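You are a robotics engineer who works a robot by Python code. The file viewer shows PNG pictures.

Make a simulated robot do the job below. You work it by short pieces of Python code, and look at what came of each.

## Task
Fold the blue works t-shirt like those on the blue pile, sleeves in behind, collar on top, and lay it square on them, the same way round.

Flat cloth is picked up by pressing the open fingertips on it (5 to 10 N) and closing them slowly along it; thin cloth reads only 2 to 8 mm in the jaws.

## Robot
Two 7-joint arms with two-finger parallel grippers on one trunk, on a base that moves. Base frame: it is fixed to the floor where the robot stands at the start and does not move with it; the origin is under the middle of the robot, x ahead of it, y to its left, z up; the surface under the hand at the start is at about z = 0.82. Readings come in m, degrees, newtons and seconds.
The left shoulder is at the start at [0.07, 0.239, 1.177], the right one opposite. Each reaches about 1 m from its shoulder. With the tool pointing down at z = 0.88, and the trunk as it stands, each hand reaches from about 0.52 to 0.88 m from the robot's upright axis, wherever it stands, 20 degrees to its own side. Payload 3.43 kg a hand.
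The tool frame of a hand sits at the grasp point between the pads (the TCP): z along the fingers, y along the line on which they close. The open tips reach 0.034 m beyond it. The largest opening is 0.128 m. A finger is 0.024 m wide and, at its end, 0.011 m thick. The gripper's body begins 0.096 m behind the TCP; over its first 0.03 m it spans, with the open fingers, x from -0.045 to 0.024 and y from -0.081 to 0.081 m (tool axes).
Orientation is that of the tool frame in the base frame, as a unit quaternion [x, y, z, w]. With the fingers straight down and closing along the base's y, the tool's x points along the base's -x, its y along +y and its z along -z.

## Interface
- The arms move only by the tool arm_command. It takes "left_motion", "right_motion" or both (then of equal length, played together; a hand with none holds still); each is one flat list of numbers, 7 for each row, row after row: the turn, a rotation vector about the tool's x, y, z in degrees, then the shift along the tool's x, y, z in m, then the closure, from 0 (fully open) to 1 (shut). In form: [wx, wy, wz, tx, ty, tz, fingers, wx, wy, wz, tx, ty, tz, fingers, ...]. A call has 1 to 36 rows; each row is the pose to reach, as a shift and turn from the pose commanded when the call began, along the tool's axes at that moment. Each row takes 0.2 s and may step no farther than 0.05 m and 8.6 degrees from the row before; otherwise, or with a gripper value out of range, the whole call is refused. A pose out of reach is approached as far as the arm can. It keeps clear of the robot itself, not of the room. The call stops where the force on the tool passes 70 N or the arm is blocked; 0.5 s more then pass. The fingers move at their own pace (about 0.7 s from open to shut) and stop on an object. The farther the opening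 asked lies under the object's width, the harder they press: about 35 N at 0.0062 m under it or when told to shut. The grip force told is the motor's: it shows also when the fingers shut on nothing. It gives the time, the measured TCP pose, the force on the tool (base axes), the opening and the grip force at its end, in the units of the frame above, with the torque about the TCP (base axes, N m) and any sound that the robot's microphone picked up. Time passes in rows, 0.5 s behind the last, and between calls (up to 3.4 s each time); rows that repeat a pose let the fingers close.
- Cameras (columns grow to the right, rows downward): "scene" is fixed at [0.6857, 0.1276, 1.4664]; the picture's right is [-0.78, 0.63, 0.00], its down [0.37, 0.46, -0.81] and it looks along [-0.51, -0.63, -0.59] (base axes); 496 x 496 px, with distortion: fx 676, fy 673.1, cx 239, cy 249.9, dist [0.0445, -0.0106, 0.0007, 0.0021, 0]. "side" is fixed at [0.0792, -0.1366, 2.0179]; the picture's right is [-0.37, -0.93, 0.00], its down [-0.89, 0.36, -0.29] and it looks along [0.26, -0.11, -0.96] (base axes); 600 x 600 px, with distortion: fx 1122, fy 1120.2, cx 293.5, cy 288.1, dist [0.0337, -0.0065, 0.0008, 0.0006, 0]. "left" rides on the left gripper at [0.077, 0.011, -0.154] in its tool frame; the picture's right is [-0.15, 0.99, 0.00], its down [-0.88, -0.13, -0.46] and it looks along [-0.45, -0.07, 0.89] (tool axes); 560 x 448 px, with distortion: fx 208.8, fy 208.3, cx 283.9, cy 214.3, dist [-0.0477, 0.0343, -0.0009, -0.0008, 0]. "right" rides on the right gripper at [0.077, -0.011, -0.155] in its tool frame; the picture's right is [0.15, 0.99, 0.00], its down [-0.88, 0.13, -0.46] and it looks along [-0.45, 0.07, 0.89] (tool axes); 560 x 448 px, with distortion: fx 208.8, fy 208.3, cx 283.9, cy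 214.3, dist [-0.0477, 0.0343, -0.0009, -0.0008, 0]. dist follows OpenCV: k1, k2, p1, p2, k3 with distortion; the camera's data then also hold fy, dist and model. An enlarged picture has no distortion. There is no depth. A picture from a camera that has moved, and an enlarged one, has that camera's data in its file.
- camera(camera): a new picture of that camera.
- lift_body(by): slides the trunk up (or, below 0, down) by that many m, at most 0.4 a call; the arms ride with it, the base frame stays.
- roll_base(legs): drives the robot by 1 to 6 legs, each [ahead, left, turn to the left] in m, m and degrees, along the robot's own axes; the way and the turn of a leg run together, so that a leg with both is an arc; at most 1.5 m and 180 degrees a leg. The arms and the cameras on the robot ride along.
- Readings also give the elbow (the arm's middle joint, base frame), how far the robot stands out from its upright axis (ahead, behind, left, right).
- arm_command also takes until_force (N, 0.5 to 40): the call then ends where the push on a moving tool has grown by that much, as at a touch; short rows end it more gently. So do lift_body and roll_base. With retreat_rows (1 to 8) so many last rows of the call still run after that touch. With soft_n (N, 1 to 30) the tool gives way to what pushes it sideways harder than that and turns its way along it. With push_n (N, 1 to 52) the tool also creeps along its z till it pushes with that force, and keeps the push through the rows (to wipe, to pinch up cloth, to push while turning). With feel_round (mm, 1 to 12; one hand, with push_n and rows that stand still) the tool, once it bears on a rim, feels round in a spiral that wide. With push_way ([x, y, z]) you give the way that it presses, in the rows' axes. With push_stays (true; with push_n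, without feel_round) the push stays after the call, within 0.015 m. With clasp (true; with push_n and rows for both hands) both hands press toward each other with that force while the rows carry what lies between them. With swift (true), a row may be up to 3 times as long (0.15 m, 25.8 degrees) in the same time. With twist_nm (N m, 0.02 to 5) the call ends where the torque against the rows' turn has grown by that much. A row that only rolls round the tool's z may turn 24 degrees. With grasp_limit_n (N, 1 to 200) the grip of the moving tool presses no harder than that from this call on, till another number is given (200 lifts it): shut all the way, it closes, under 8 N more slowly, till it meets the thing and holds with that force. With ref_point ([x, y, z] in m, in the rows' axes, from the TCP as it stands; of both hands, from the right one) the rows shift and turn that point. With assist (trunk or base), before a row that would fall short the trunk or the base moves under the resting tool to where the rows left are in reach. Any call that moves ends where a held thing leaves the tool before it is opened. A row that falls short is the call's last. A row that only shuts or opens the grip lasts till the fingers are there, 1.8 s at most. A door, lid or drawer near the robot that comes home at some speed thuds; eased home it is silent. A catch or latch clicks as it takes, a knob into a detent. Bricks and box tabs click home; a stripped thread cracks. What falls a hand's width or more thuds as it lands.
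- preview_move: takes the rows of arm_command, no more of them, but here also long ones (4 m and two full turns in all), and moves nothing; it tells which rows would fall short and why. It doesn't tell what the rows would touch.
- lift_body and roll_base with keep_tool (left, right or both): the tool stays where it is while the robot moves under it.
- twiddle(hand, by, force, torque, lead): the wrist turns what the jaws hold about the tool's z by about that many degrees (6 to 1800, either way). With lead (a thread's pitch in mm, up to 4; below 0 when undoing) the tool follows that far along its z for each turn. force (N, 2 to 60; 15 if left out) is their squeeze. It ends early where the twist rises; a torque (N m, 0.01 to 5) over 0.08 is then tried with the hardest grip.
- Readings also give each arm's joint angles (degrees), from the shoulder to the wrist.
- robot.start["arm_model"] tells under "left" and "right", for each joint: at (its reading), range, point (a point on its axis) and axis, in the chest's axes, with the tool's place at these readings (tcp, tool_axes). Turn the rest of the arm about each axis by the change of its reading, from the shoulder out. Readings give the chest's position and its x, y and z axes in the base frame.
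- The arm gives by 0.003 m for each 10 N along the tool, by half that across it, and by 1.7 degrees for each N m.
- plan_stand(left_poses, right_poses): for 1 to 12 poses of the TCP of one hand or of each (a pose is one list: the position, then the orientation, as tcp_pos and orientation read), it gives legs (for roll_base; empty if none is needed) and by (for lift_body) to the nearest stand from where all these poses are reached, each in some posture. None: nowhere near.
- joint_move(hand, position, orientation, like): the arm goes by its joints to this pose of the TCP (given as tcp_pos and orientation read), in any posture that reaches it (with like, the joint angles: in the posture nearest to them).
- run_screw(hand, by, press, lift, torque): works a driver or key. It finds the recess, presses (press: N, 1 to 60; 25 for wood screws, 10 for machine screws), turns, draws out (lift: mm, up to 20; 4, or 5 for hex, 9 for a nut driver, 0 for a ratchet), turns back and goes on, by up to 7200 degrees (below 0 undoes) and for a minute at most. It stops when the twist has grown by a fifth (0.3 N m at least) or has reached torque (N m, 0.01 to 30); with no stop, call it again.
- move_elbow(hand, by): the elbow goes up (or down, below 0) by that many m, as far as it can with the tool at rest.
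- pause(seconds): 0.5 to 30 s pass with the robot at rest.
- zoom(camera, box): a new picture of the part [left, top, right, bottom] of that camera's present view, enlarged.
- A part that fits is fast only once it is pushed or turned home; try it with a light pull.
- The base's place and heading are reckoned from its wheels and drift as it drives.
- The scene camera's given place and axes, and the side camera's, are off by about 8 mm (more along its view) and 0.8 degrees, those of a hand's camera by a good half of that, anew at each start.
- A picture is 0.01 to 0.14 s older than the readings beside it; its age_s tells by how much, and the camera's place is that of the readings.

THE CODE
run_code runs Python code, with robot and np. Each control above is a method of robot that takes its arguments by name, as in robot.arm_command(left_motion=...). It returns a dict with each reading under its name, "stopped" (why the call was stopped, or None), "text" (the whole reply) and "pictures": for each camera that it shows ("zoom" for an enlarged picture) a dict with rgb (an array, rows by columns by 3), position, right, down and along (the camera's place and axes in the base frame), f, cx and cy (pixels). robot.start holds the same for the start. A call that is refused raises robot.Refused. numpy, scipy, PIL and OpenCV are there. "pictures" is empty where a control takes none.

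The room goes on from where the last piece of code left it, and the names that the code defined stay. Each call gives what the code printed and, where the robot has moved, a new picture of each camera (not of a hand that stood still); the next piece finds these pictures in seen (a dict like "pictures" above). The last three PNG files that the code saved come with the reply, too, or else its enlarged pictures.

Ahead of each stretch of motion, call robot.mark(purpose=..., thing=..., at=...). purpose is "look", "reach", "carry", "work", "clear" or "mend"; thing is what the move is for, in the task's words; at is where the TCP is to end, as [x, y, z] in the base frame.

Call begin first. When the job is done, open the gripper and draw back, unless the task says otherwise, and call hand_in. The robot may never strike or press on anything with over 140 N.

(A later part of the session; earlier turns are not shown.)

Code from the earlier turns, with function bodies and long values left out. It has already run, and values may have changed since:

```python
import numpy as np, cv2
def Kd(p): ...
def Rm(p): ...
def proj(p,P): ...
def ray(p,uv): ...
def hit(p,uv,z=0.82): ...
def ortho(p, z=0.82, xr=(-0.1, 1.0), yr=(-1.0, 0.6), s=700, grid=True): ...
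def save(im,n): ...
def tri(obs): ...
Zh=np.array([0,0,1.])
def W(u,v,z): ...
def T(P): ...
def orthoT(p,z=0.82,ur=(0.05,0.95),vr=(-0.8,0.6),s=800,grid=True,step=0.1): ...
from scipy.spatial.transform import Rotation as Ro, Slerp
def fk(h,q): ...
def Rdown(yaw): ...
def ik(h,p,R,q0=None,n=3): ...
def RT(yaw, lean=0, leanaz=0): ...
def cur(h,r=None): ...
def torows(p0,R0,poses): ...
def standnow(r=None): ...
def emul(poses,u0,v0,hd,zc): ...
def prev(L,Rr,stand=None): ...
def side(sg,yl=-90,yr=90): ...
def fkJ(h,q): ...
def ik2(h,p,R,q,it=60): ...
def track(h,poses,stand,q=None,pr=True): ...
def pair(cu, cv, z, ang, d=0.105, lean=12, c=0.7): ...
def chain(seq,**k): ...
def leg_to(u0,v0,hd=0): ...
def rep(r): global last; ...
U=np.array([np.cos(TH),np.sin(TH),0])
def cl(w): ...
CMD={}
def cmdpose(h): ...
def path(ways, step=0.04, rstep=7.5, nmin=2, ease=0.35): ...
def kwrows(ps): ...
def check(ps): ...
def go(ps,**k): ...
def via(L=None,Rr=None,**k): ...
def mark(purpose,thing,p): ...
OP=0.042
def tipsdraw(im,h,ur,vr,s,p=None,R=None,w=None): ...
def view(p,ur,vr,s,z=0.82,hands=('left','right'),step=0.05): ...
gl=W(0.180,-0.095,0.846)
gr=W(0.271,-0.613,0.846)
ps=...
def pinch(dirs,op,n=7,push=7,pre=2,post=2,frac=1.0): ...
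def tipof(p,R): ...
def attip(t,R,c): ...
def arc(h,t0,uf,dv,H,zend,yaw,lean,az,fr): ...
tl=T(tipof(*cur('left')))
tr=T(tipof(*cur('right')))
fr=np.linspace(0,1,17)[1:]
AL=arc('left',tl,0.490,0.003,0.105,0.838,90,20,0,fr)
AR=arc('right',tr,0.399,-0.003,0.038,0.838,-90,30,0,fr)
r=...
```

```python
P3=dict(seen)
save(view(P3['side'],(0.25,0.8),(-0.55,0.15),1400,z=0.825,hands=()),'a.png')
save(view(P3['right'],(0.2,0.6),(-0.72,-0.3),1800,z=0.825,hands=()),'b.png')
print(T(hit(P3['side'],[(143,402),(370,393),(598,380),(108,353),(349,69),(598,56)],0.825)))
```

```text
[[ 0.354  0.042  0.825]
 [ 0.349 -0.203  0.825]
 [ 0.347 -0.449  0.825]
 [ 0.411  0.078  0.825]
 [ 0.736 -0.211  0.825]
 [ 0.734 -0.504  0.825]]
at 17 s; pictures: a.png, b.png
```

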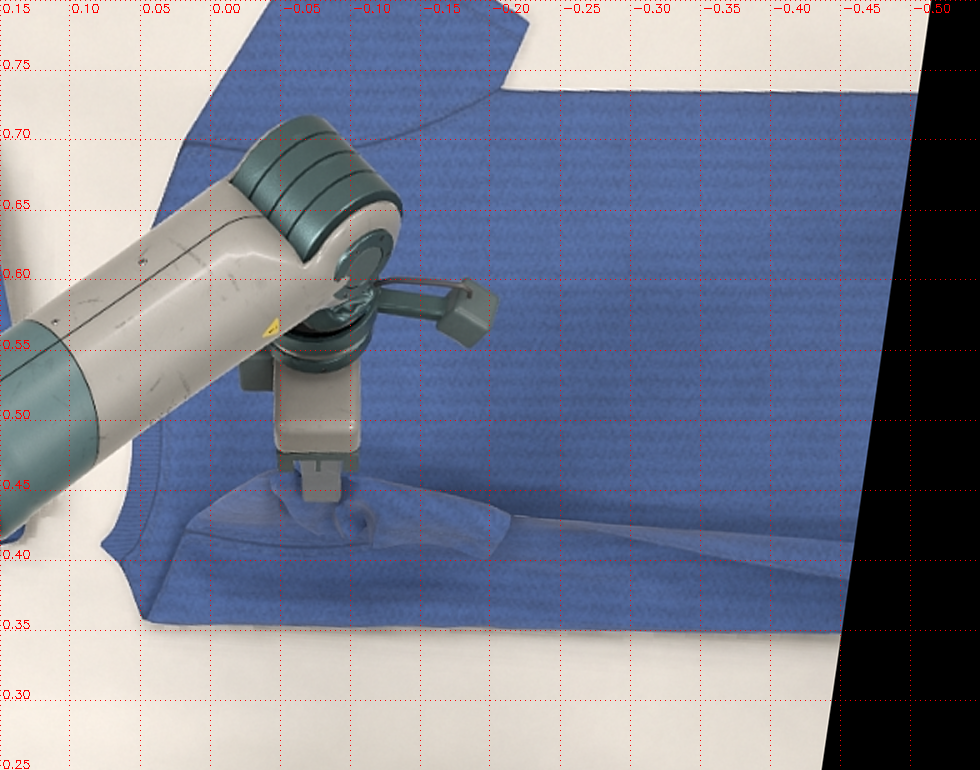

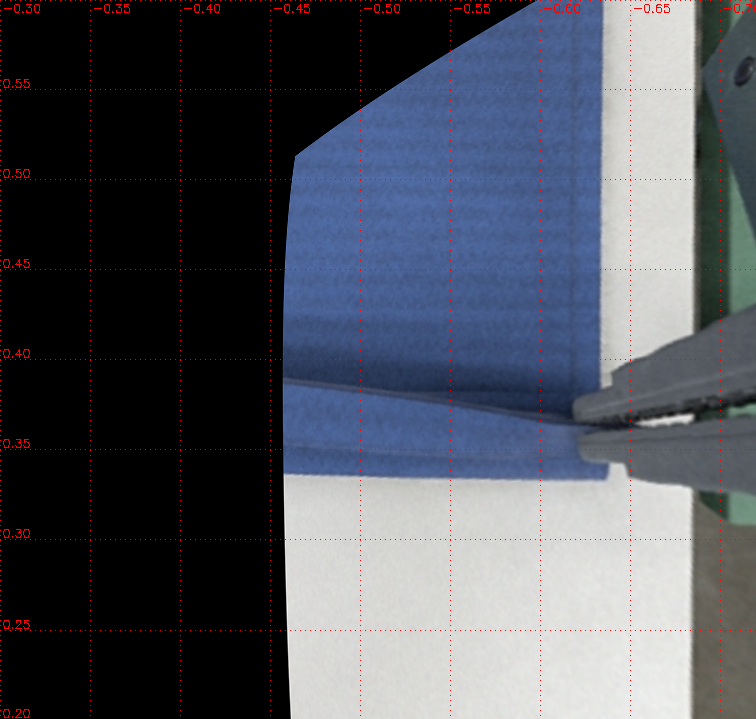

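```python
AL2=arc('left',tl,0.490,0.003,0.105,0.838,90,20,0,fr);AR2=arc('right',tr,0.414,-0.003,0.038,0.836,-90,32,0,fr)
def blend(A,B,i0):
    n=len(A)-i0;o=[]
    for k in range(n):
        f=(k+1)/n;a,b=A[i0+k],B[i0+k]
        o.append((a[0]*(1-f)+b[0]*f,Slerp([0,1],Ro.from_matrix([a[1],b[1]]))(f).as_matrix(),1.0))
    return o
L=blend(AL,AL2,11);Rr=blend(AR,AR2,11)
def release(t,d,yaw,lean,az,sweep,zs=0.832,op=0.024):
    # t: tip place (table axes), d: +1/-1 along u
    o=[]
    for du,z,ln,w in [(0.0,t[2],lean,0.012),(0.008,t[2]+0.001,lean*0.8,op),(0.016,zs+0.004,lean*0.58,op),(0.016+sweep*0.25,zs+0.002,lean*0.36,op),(0.016+sweep*0.5,zs,lean*0.16,op),(0.016+sweep*0.75,zs,0,op),(0.016+sweep,zs+0.004,0,op),(0.026+sweep,zs+0.03,0,op),(0.03+sweep,zs+0.07,0,op)]:
        o.append(attip(W(t[0]+d*du,t[1],z),RT(yaw,ln,az),cl(w)))
    return o
L2=release(T(tipof(*L[-1][:2])),1,90,20,0,0.08,zs=0.834);R2=release(T(tipof(*Rr[-1][:2])),1,-90,32,0,0.045)
if check({'left':L+L2,'right':Rr+R2}):
    r=go({'left':L,'right':Rr})
    Pm={k:robot.camera(camera=k)['pictures'][k] for k in ('side','right')}
    save(view(Pm['side'],(0.25,0.8),(-0.55,0.15),1400,z=0.825,hands=()),'a.png')
    save(view(Pm['right'],(0.2,0.6),(-0.72,-0.3),1800,z=0.825,hands=()),'b.png')
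```

```text
14 rows: every row is in reach
stopped None | clock 19.5
left [ 0.502 -0.091  0.87 ] F [0.  0.6 0.1] w 0.0047 6.6 [77.4, 18.5, -97.5, 48.1, -81.8, 90.4, -60.6]
right [ 0.432 -0.616  0.862] F [0.5 0.4 0.8] w 0.004 34.8 [81.9, 27.3, -115.9, 53.1, -65.0, 91.5, -68.6]
base [-0.192 -0.302] 3.552713678800501e-15 chest z 1.2874 [0.84, 0.3, 0.42, 0.49]
at 20 s; pictures: scene, right, left, side, a.png, b.png
```

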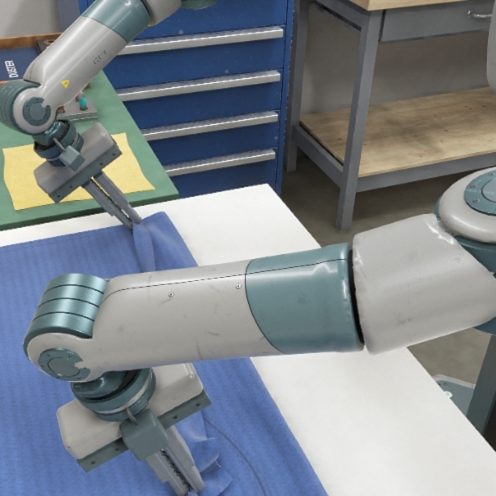

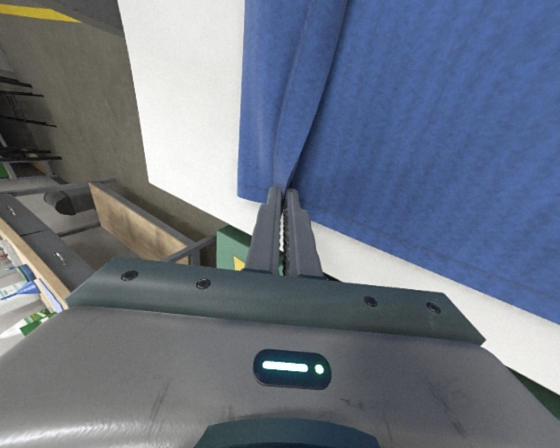

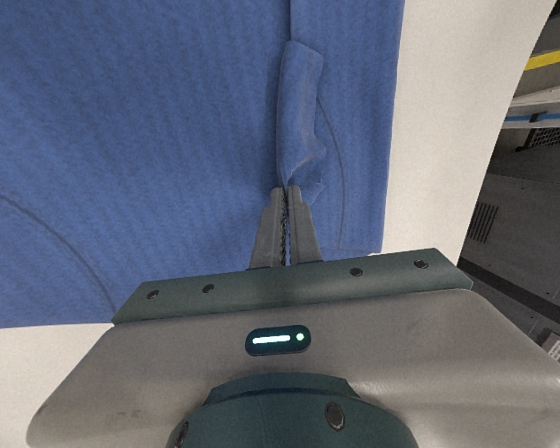

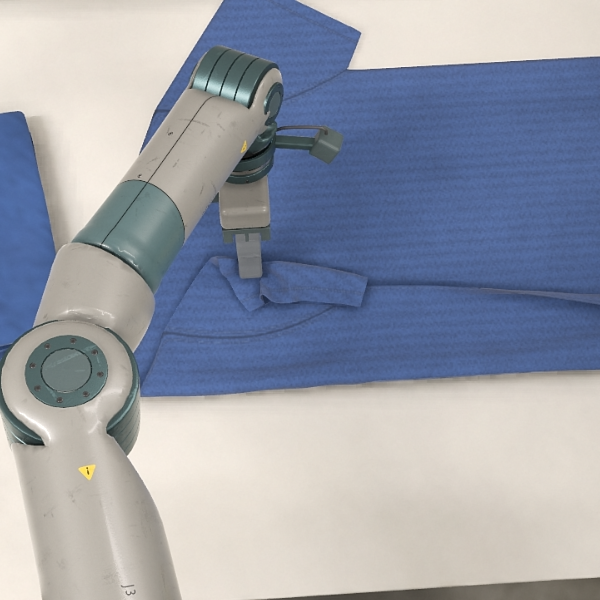

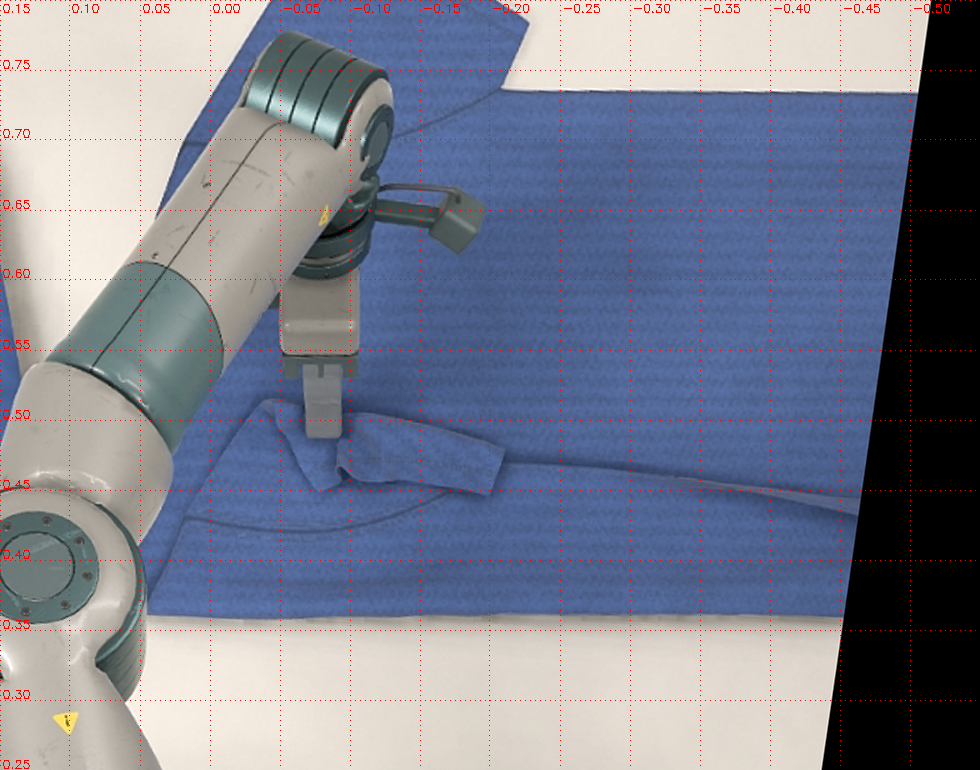

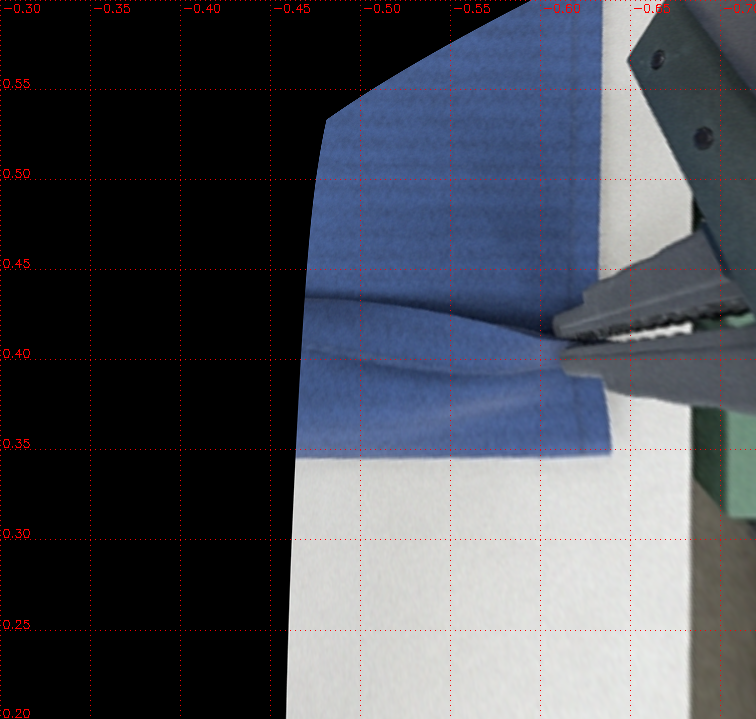

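```python
mark('clear','near side of the t-shirt',L2[-1][0])
r=go({'left':L2,'right':R2})
Pm={k:robot.camera(camera=k)['pictures'][k] for k in ('side','right','left')}
save(view(Pm['left'],(0.3,0.75),(-0.35,0.1),1600,z=0.825,hands=()),'a.png')
save(view(Pm['right'],(0.25,0.65),(-0.72,-0.3),1800,z=0.825,hands=()),'b.png')
```

```text
stopped None | clock 22.9
left [ 0.6  -0.09  0.94] F [-0.7  0.2 -0.5] w 0.0238 0.0 [84.4, 18.9, -97.9, 48.8, -88.0, 78.9, -59.8]
right [ 0.489 -0.616  0.934] F [-0.2  0.2  0. ] w 0.0245 0.1 [94.9, 39.8, -117.0, 82.2, -82.5, 66.9, -49.9]
base [-0.192 -0.302] 3.552713678800501e-15 chest z 1.2857 [0.86, 0.3, 0.42, 0.58]
at 23 s; pictures: scene, right, left, side, a.png, b.png
```

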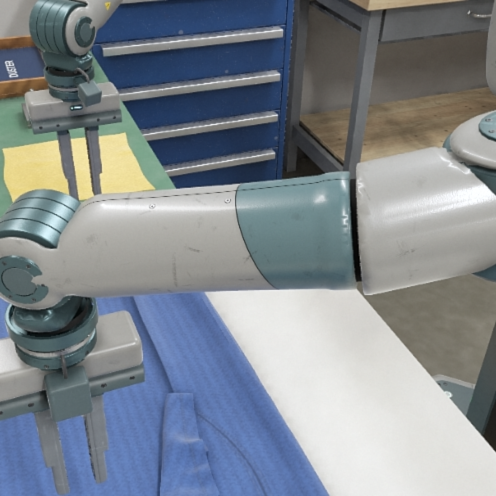

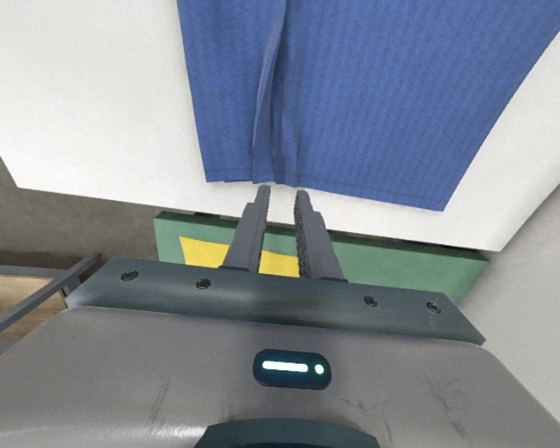

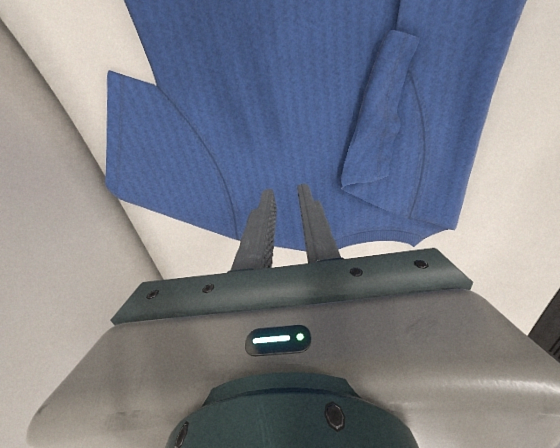

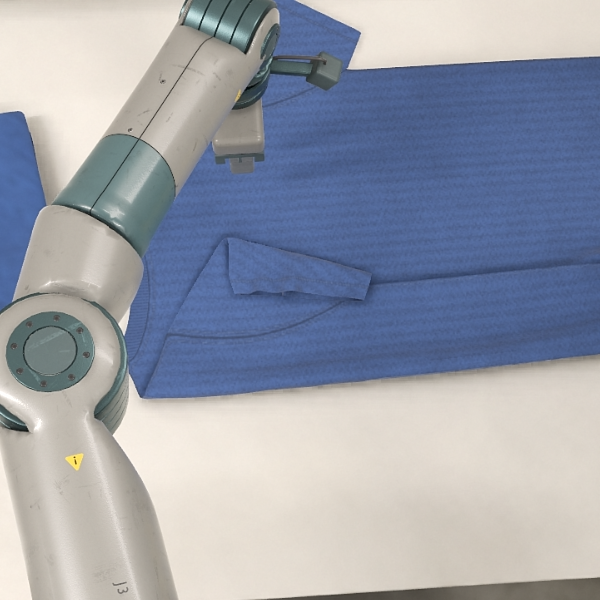

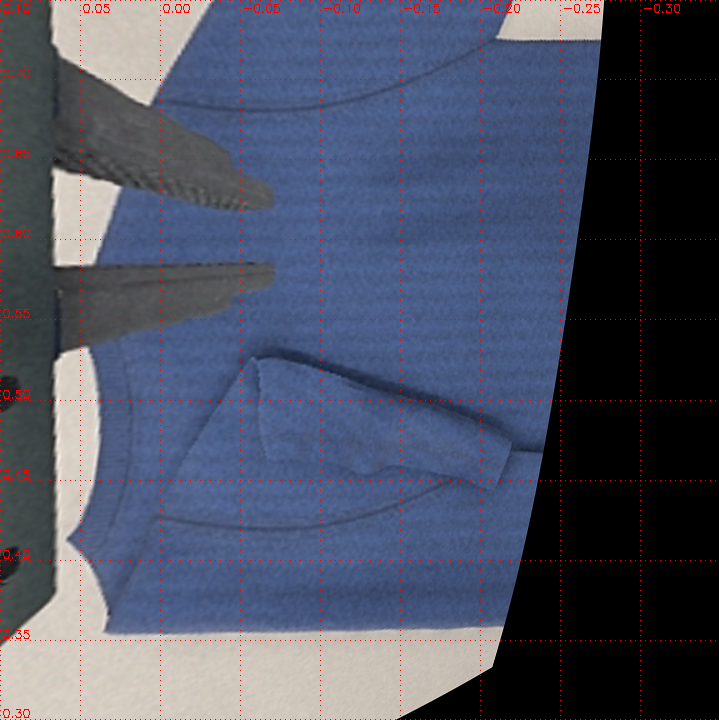

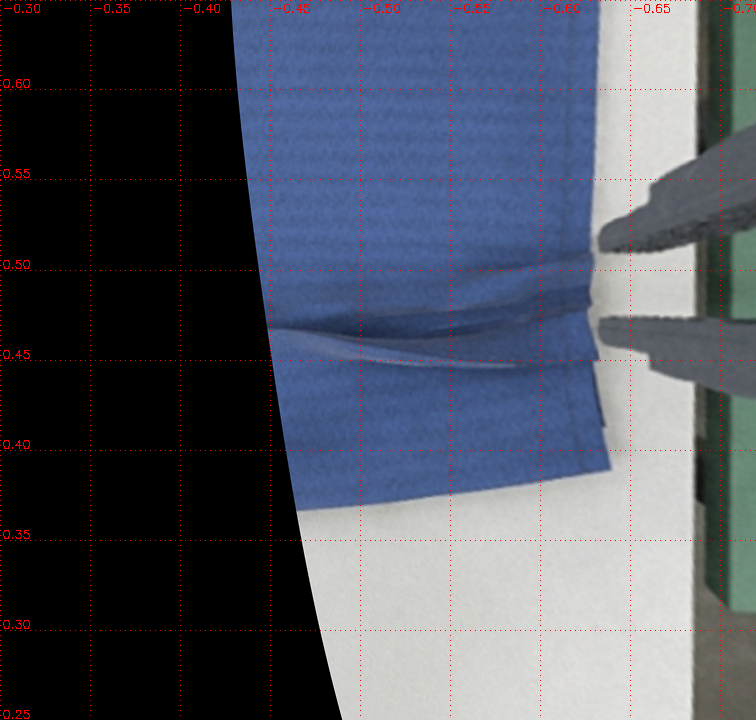

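```python
save(robot.zoom(camera='right',box=[180,40,380,220])['pictures']['zoom']['rgb'],'a.png')
save(view(Pm['side'],(0.25,0.8),(-0.55,0.15),1400,z=0.825,hands=()),'b.png')
save(view(Pm['right'],(0.1,0.9),(-0.75,-0.3),1100,z=0.823,hands=()),'c.png')
```

```text
at 23 s; pictures: a.png, b.png, c.png
```

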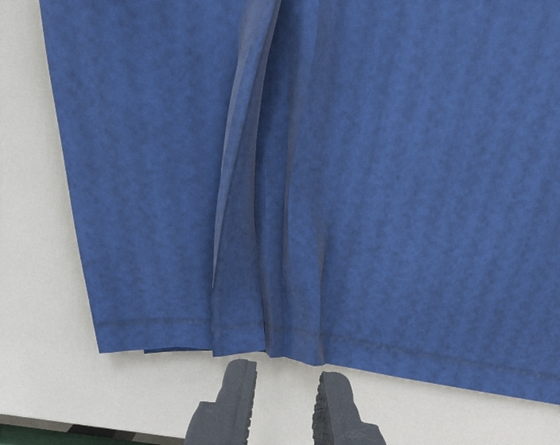

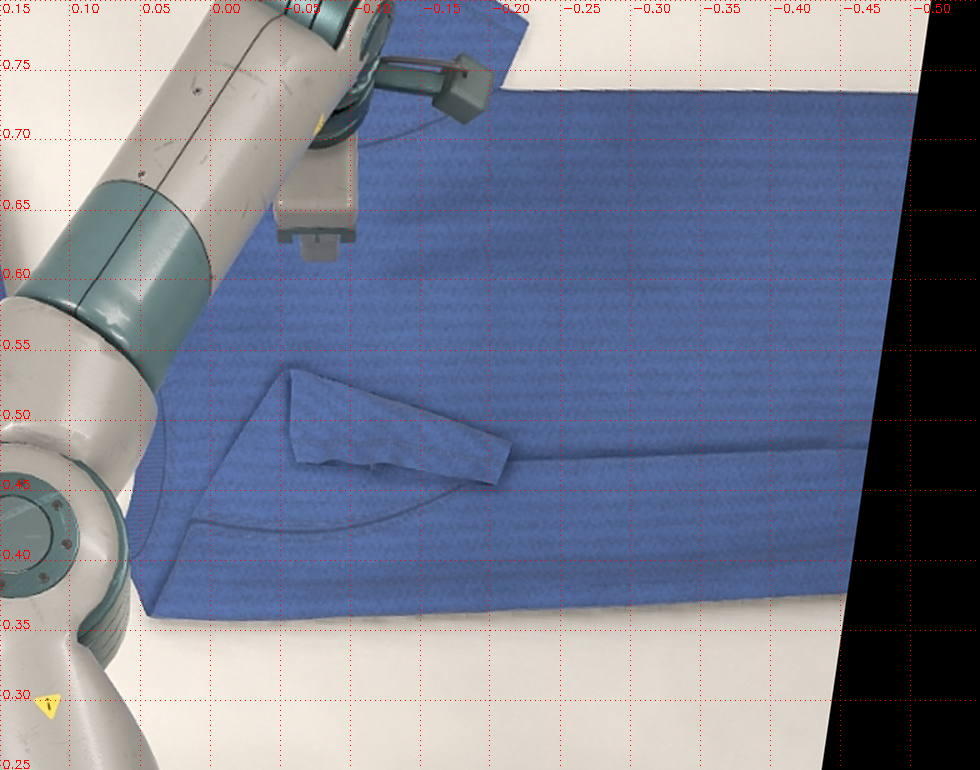

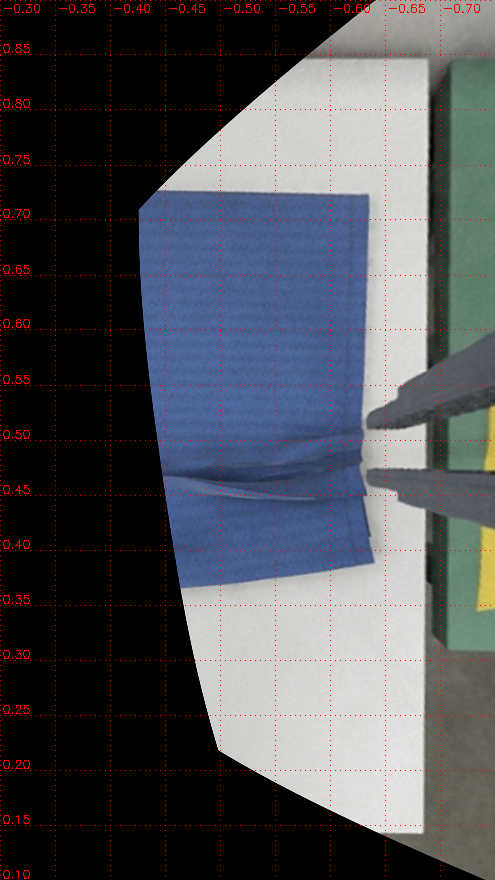

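```python
c=cl(0.024)
mark('mend','hem corner of the t-shirt',W(0.378,-0.608,0.86))
r=go(via(None,[(W(0.428,-0.609,0.895),RT(-90),c),(W(0.42,-0.608,0.872),RT(-90),c)]))
r=go(via(None,[(W(0.42,-0.608,0.852),RT(-90),c)],step=0.004,ease=0),until_force=3)
p,R,_=cmdpose('right')
r=go({'right':[(p,R,c)]+[(p-U*0.043*f,R,c) for f in np.linspace(0,1,8)[1:]]},push_n=4)
Pm={k:robot.camera(camera=k)['pictures'][k] for k in ('side','right')}
save(view(Pm['right'],(0.25,0.65),(-0.72,-0.3),1800,z=0.825,hands=()),'b.png')
```

```text
stopped None | clock 24.6
left [ 0.599 -0.09   0.94 ] F [-0.7  0.6  0.2] w 0.0238 0.0 [84.3, 18.8, -97.9, 48.7, -88.0, 78.9, -59.9]
right [ 0.42  -0.609  0.87 ] F [ 0.1  0.4 -0.2] w 0.0245 0.1 [91.5, 43.5, -121.2, 94.4, -91.5, 59.7, -38.7]
base [-0.192 -0.302] 3.552713678800501e-15 chest z 1.2867 [0.86, 0.3, 0.42, 0.6]
stopped stopped in row 5 (right hand): the force on the tool changed by as much as was asked; the commanded pose now lies on the row's line, as far along as the tool got | clock 26.2
left [ 0.599 -0.09   0.939] F [-0.8  0.2  0.4] w 0.0238 0.1 [84.3, 18.8, -97.9, 48.6, -88.0, 78.9, -59.9]
right [ 0.421 -0.609  0.86 ] F [-1.  -0.6  2.1] w 0.0245 0.1 [90.4, 43.1, -121.1, 93.5, -92.1, 59.0, -38.9]
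base [-0.192 -0.302] 3.552713678800501e-15 chest z 1.2867 [0.86, 0.3, 0.42, 0.6]
stopped None | clock 28.4
left [ 0.599 -0.09   0.94 ] F [-0.4  0.2  0.5] w 0.0238 0.1 [84.3, 18.8, -97.9, 48.5, -88.0, 78.9, -59.9]
right [ 0.378 -0.609  0.859] F [ 1.8 -0.7  3.5] w 0.0238 0.4 [90.9, 46.8, -122.2, 102.5, -97.5, 58.8, -32.1]
base [-0.192 -0.302] 3.552713678800501e-15 chest z 1.2867 [0.86, 0.3, 0.42, 0.62]
at 28 s; pictures: scene, right, side, b.png
```

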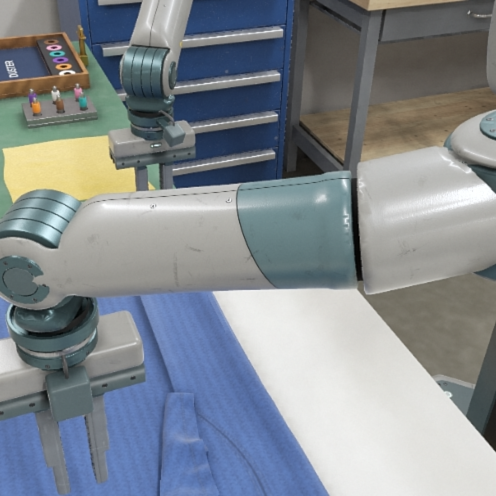

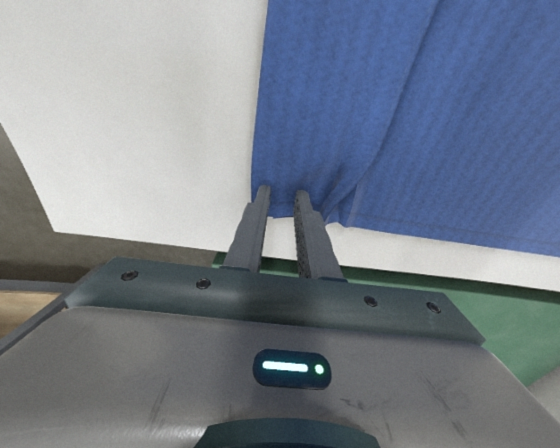

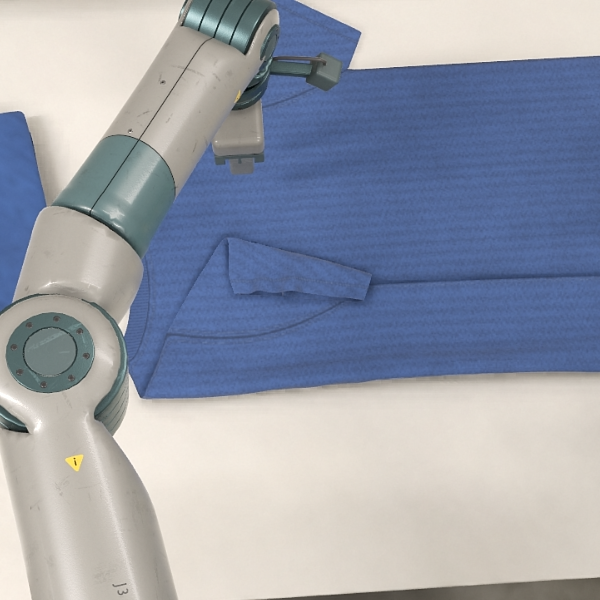

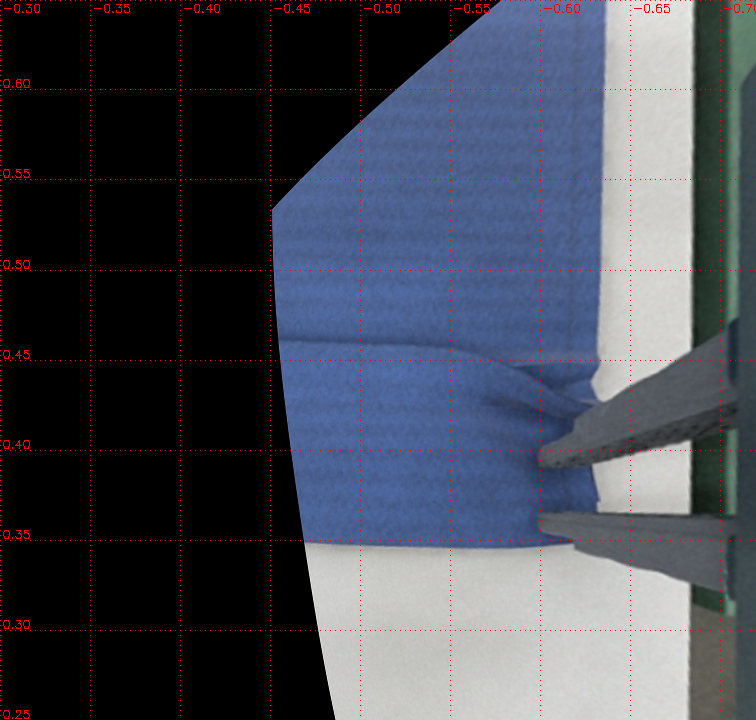

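```python
OPH=0.034
mark('clear','hem corner of the t-shirt',W(0.50,-0.56,0.93))
r=go(via(None,[(W(0.38,-0.609,0.89),RT(-90),cl(0.024)),(W(0.505,-0.555,0.93),RT(-90),cl(OPH))]))
Pm={k:robot.camera(camera=k)['pictures'][k] for k in ('side','right')}
save(view(Pm['right'],(0.25,0.8),(-0.72,-0.3),1500,z=0.825,hands=()),'b.png')
for st in [(0,-0.36,0,1.287),(-0.03,-0.36,0,1.287),(0,-0.33,0,1.287)]:
    L=[(W(0.796,-0.09,0.857),RT(90),1),(W(0.62,-0.09,0.96),RT(90,10,180),1),(W(0.46,-0.09,0.875),RT(90,25,180),1),(W(0.42,-0.09,0.95),RT(90),1)]
    Rr=[(W(0.70,-0.61,0.857),RT(-90),1),(W(0.62,-0.61,0.9),RT(-90,16,180),1),(W(0.53,-0.61,0.87),RT(-90,32,180),1),(W(0.5,-0.61,0.95),RT(-90),1)]
    print(st,prev(L,Rr,stand=st)['text'])
    for ang in (180,0):
      for lean in (0,10):
        L,Rr=chain([(0.482,-0.4,0.95,90,0.22),(0.482,-0.53,0.92,(ang+90)/2,0.15),(0.482,-0.605,0.88,ang),(0.482,-0.605,0.826,ang),(0.482,-0.45,1.08,ang)],lean=lean)
        print('  ',ang,lean,prev(L,Rr,stand=st)['text'])
```

```text
stopped None | clock 30.3
left [ 0.599 -0.09   0.94 ] F [-0.5  0.3 -0.1] w 0.0238 0.2 [84.4, 18.9, -97.9, 48.9, -88.0, 78.9, -59.7]
right [ 0.504 -0.555  0.928] F [ 0.3 -0.4 -0.1] w 0.0335 0.0 [93.3, 32.8, -115.7, 78.6, -81.8, 67.5, -46.4]
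base [-0.192 -0.302] 3.552713678800501e-15 chest z 1.2863 [0.86, 0.3, 0.42, 0.53]
(0, -0.36, 0, 1.287) every row is in reach
   180 0 every row is in reach
   180 10 every row is in reach
   0 0 every row is in reach
   0 10 left hand would fall short: row 3, 4 (row 3: joint 2 at its end (1 is at the shoulder); short by 0.011 m and 3.0 degrees; another posture of the arm reaches the last pose; with assist the robot looks for a place from which the rows are in reach)
right hand would fall short: row 2, 3, 5 (row 2: joint 4 at its end (1 is at the shoulder); short by 0.01 m and 4.0 degrees; the last pose is in reach with the trunk moved by -0.05 m; with assist the robot looks for a place from which the rows are in reach)
(-0.03, -0.36, 0, 1.287) left hand would fall short: row 1 (row 1: the arm is stretched; short by 0.024 m and 0.0 degrees; another posture of the arm reaches the last pose; with assist the robot looks for a place from which the rows are in reach)
   180 0 every row is in reach
   180 10 every row is in reach
   0 0 left hand would fall short: row 4 (row 4: joint 2 at its end (1 is at the shoulder); short by 0.053 m and 0.0 degrees; another posture of the arm reaches the last pose; with assist the robot looks for a place from which the rows are in reach)
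   0 10 left hand would fall short: row 3, 4, 5 (row 3: joint 2 at its end (1 is at the shoulder); short by 0.03 m and 7.0 degrees; another posture of the arm reaches the last pose; with assist the robot looks for a place from which the rows are in reach)
right hand would fall short: row 5 (row 5: joint 4 at its end (1 is at the shoulder); short by 0.174 m and 0.0 degrees; another posture of the arm reaches the last pose; with assist the robot looks for a place from which the rows are in reach)
(0, -0.33, 0, 1.287) every row is in reach
   180 0 every row is in reach
   180 10 left hand would fall short: row 4 (row 4: the arm would meet the robot's body; short by 0.003 m and 0.0 degrees; another posture of the arm reaches the last pose; with assist the robot looks for a place from which the rows are in reach)
   0 0 left hand would fall short: row 3, 4 (row 3: joint 2 at its end (1 is at the shoulder); short by 0.014 m and 3.0 degrees; another posture of the arm reaches the last pose; with assist the robot looks for a place from which the rows are in reach)
   0 10 left hand would fall short: row 3, 4, 5 (row 3: joint 2 at its end (1 is at the shoulder); short by 0.036 m and 9.0 degrees; another posture of the arm reaches the last pose; with assist the robot looks for a place from which the rows are in reach)
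right hand would fall short: row 3, 5 (row 3: joint 4 at its end (1 is at the shoulder); short by 0.053 m and 46.0 degrees; the last pose is in reach with the trunk moved by -0.1 m; with assist the robot looks for a place from which the rows are in reach)
at 30 s; pictures: scene, right, side, b.png
```

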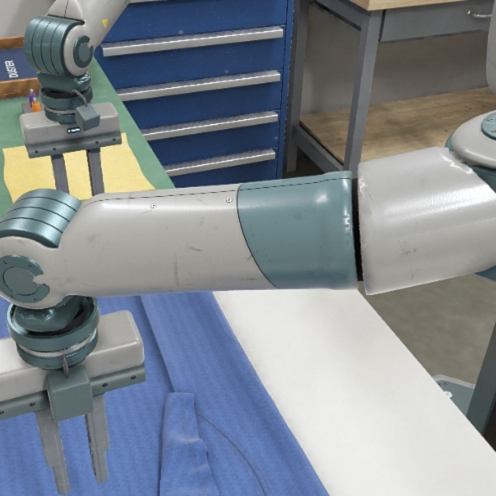

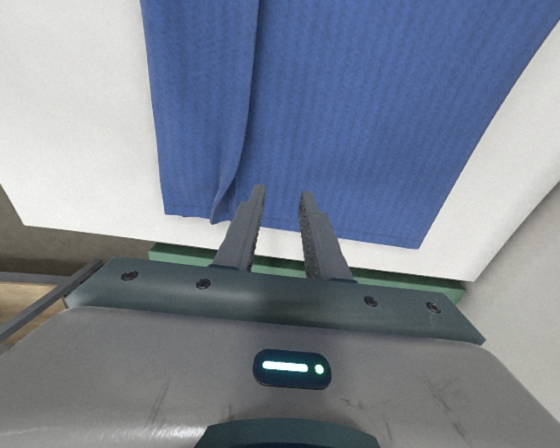

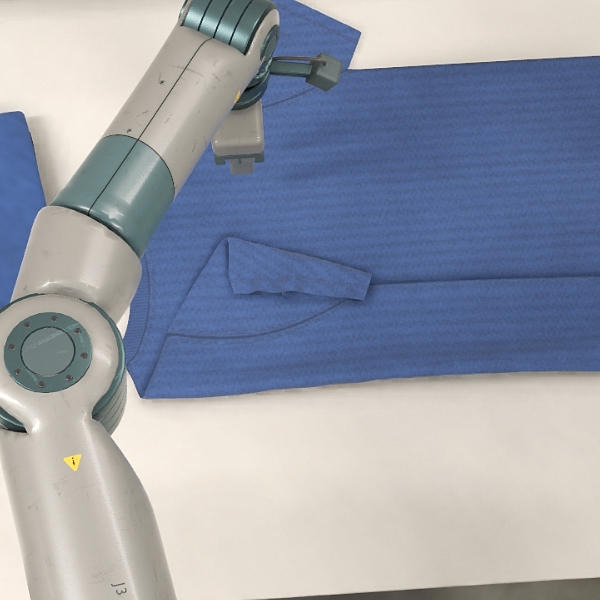

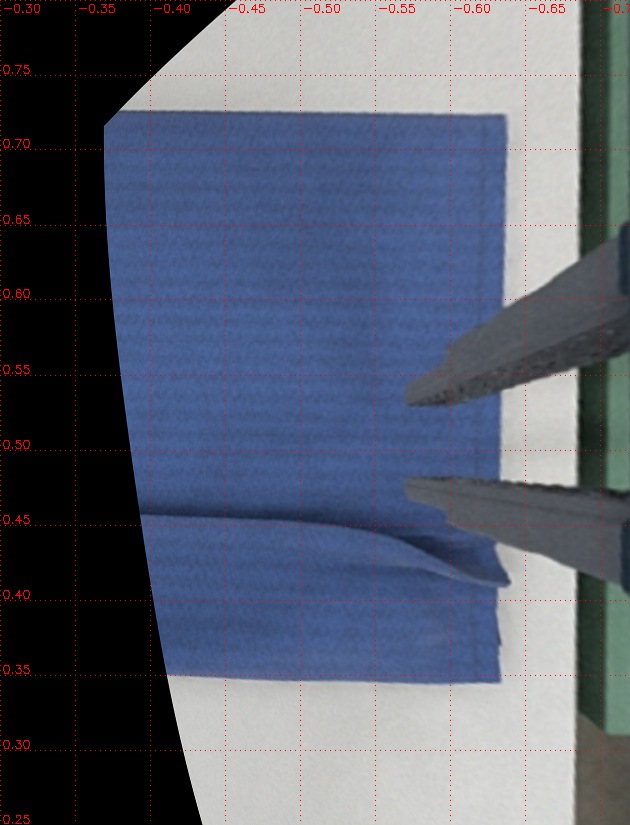

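```python
za=robot.zoom(camera='left',box=[0,0,260,300])['pictures']['zoom'];save(za['rgb'],'a.png')
zb=robot.zoom(camera='right',box=[380,140,560,330])['pictures']['zoom'];save(zb['rgb'],'b.png')
zc=robot.zoom(camera='side',box=[0,0,200,120])['pictures']['zoom'];save(zc['rgb'],'c.png')
```

```text
at 30 s; pictures: a.png, b.png, c.png
```

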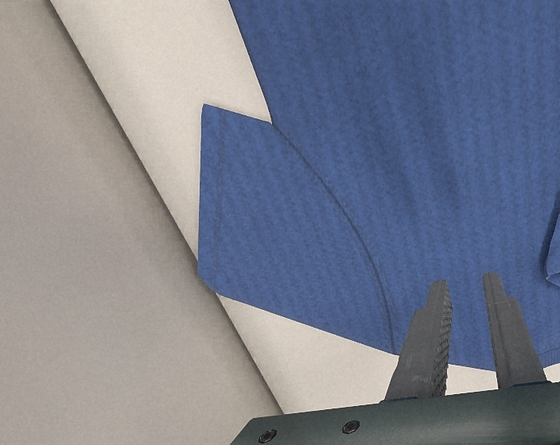

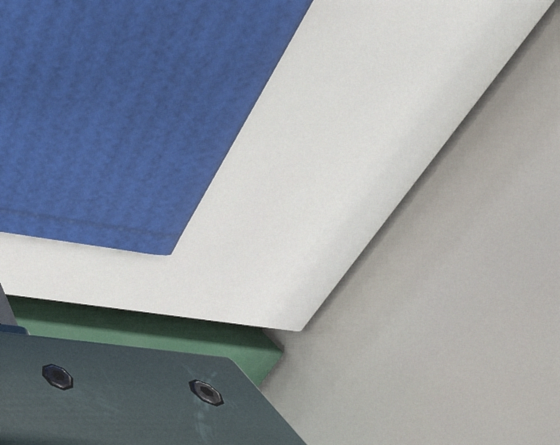

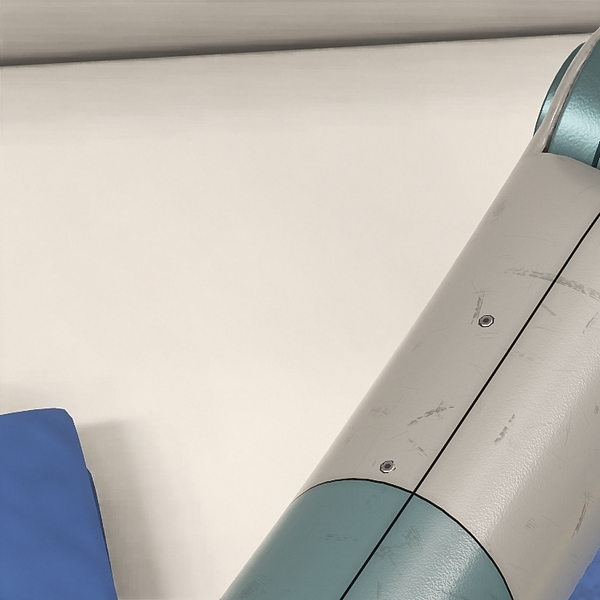

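```python
mark('reach','blue works t-shirt, far sleeve and hem corner',W(0.762,-0.09,0.9))
lg=leg_to(-0.032,-0.36);print(lg)
r=rep(robot.roll_base(legs=[lg]));CMD.clear()
Pm={k:robot.camera(camera=k)['pictures'][k] for k in ('side','right','left')}
save(view(Pm['left'],(0.45,0.92),(-0.35,0.1),1600,z=0.823),'a.png')
save(view(Pm['right'],(0.3,0.9),(-0.72,-0.3),1400,z=0.823),'b.png')
```

```text
[0.15972743811847653, -0.057884857260471344, 0.0]
stopped None | clock 32.9
left [ 0.757 -0.146  0.94 ] F [-0.6  0.2  0.3] w 0.0238 0.0 [84.4, 18.9, -97.9, 48.8, -88.0, 78.9, -59.8]
right [ 0.662 -0.611  0.928] F [0.3 0.2 0. ] w 0.0335 0.1 [93.3, 32.7, -115.8, 78.7, -82.1, 67.2, -46.1]
base [-0.033 -0.357] 0.2000000000000064 chest z 1.2863 [0.86, 0.3, 0.42, 0.53]
at 33 s; pictures: scene, right, left, side, a.png, b.png
```

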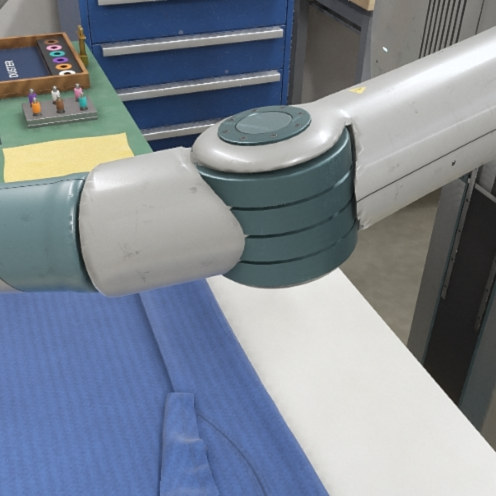

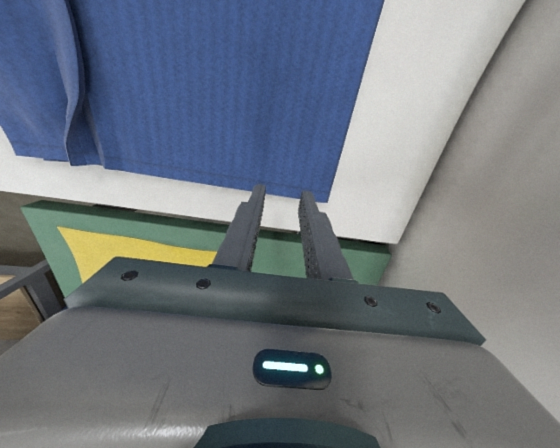

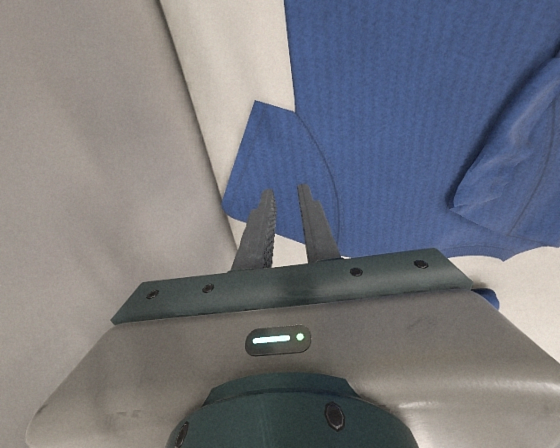

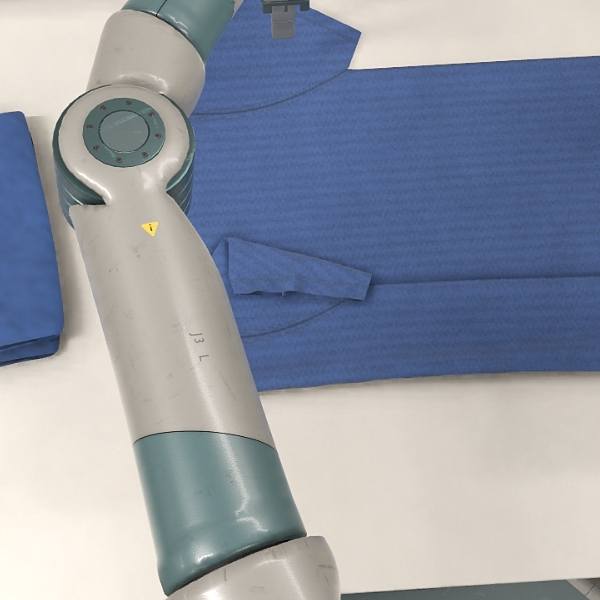

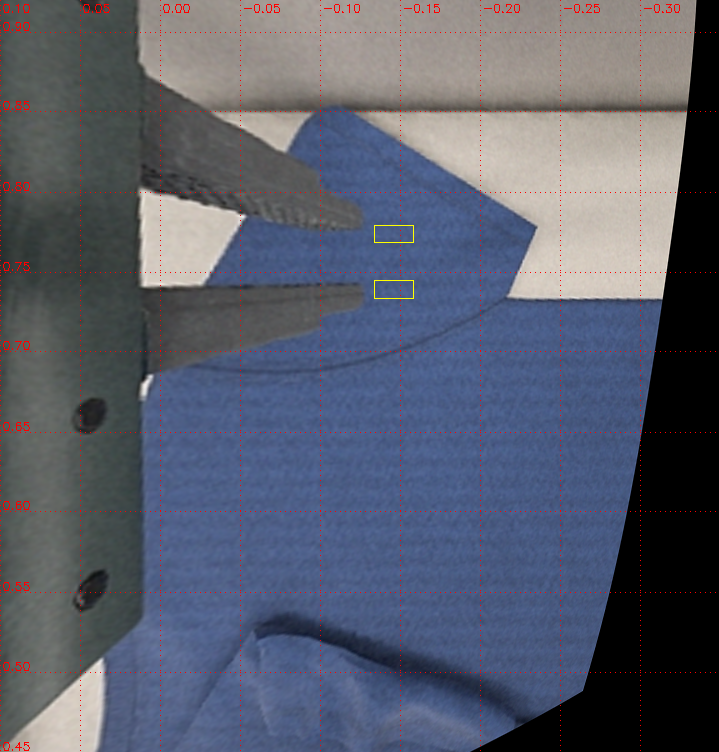

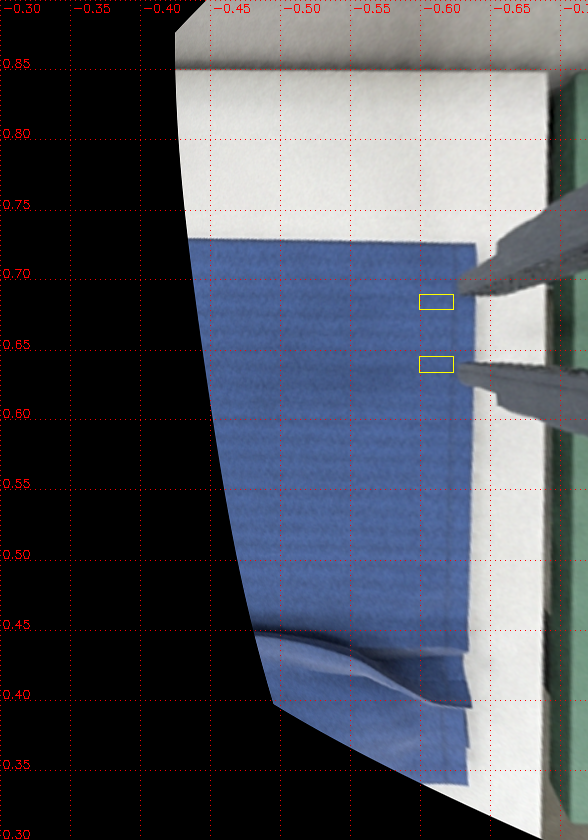

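```python
gl=W(0.771,-0.095,0.85);gr=W(0.698,-0.620,0.85);OPH=0.036
ps=via([(gl+Zh*0.045-U*0.003,RT(90),cl(OPH)),(gl+Zh*0.018,RT(90),cl(OPH))],[(gr+Zh*0.04,RT(-90),cl(OPH)),(gr+Zh*0.018,RT(-90),cl(OPH))],step=0.025)
ok=check({'left':ps['left']+[(gl,RT(90),cl(OPH))],'right':ps['right']+[(gr,RT(-90),cl(OPH))]})
if ok:
    mark('reach','blue works t-shirt, far sleeve and hem corner',gl+Zh*0.007)
    r=go(ps)
    r=go(via([(gl,RT(90),cl(OPH))],[(gr,RT(-90),cl(OPH))],step=0.004,ease=0),until_force=3.5)
    if abs(cur('left')[0][2]-0.857)<0.003 and abs(cur('right')[0][2]-0.857)<0.003:
        mark('work','pinch the far sleeve and hem corner of the t-shirt',cur('left')[0]-U*0.017)
        r=pinch({'left':-U,'right':-U},OPH,n=6,post=3)
```

```text
6 rows: every row is in reach
stopped None | clock 34.4
left [ 0.772 -0.095  0.867] F [-0.4  0.2  0.3] w 0.0348 0.0 [78.0, 15.4, -97.1, 31.6, -87.7, 74.5, -73.3]
right [ 0.698 -0.62   0.868] F [ 0.1 -0.5  1. ] w 0.0365 0.1 [86.3, 28.1, -114.6, 65.0, -81.8, 64.6, -54.1]
base [-0.033 -0.357] 0.2000000000000064 chest z 1.2863 [0.87, 0.3, 0.39, 0.5]
stopped stopped in row 5 (left hand): the force on the tool changed by as much as was asked; the commanded pose now lies on the row's line, as far along as the tool got | clock 36.0
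left [ 0.772 -0.095  0.857] F [-0.3 -0.2  2. ] w 0.0348 0.1 [77.0, 14.1, -96.9, 28.7, -87.6, 73.9, -74.9]
right [ 0.699 -0.62   0.857] F [ 0.7 -0.2  1.8] w 0.0355 0.2 [85.0, 27.4, -114.4, 63.3, -81.9, 64.2, -54.8]
base [-0.033 -0.357] 0.2000000000000064 chest z 1.2862 [0.87, 0.3, 0.38, 0.5]
stopped None | clock 38.3
left [ 0.755 -0.095  0.856] F [ 1.7 -0.2  6.3] w 0.0035 35.3 [77.5, 19.3, -97.8, 40.5, -88.9, 72.7, -68.2]
right [ 0.682 -0.62   0.856] F [ 1.9 -0.2  7. ] w 0.0057 5.7 [85.6, 29.3, -115.1, 68.2, -83.5, 63.2, -51.6]
base [-0.033 -0.357] 0.2000000000000064 chest z 1.2864 [0.86, 0.3, 0.42, 0.51]
at 38 s; pictures: scene, right, left, side
```

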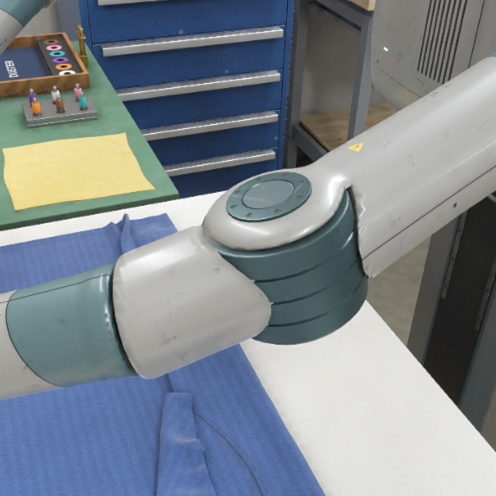

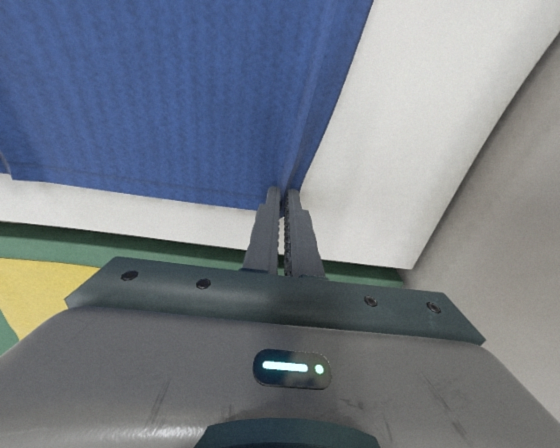

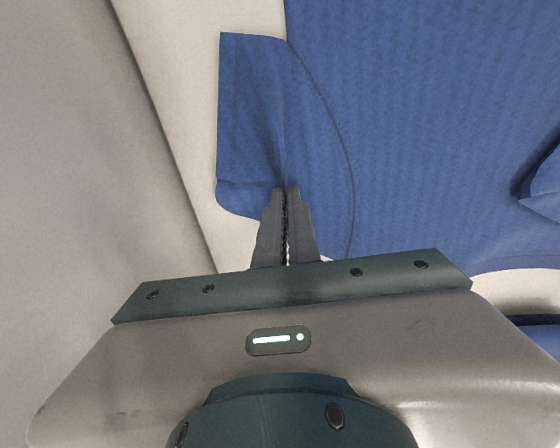

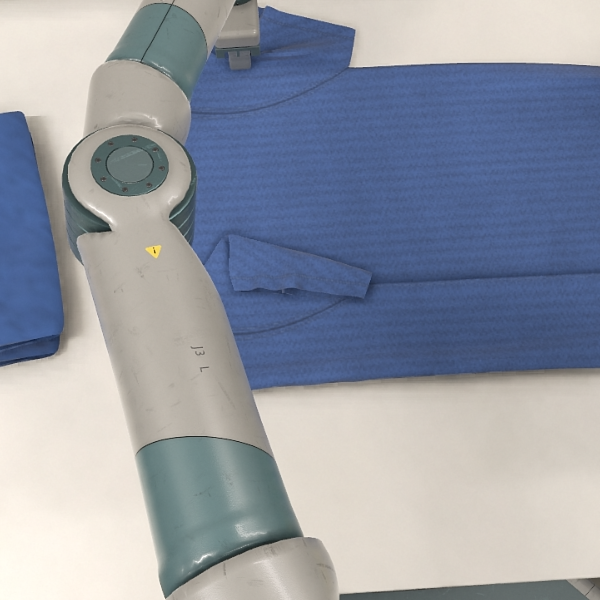

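```python
tl=T(tipof(*cur('left')));tr=T(tipof(*cur('right')));print(tl,tr)
fr=np.linspace(0,1,16)[1:]
AL=arc('left',tl,0.502,0.003,0.095,0.848,90,25,180,fr);AR=arc('right',tr,0.547,-0.003,0.042,0.839,-90,34,180,fr)
if check({'left':AL,'right':AR}):
    mark('work','fold the far side and sleeve of the t-shirt in',AL[-1][0])
    r=go({'left':AL,'right':AR})
    Pm={k:robot.camera(camera=k)['pictures'][k] for k in ('side','right','left')}
    save(view(Pm['side'],(0.25,0.8),(-0.55,0.15),1400,z=0.827,hands=()),'a.png')
    save(view(Pm['right'],(0.3,0.7),(-0.72,-0.3),1800,z=0.827,hands=()),'b.png')
    save(view(Pm['left'],(0.3,0.7),(-0.32,0.1),1800,z=0.827,hands=()),'c.png')
```

```text
[ 0.756 -0.095  0.822] [ 0.683 -0.62   0.822]
15 rows: every row is in reach
stopped None | clock 42.8
left [ 0.489 -0.092  0.875] F [-1.3 -0.6  1. ] w 0.0032 35.6 [74.7, 54.5, -107.3, 127.7, -142.2, 69.4, -3.0]
right [ 0.527 -0.624  0.864] F [-0.8  0.9  0.2] w 0.0055 5.0 [81.2, 51.0, -120.6, 124.1, -156.1, 63.3, 8.8]
base [-0.033 -0.357] 0.2000000000000064 chest z 1.2865 [0.59, 0.3, 0.65, 0.64]
at 43 s; pictures: scene, right, left, side, a.png, b.png, c.png
```

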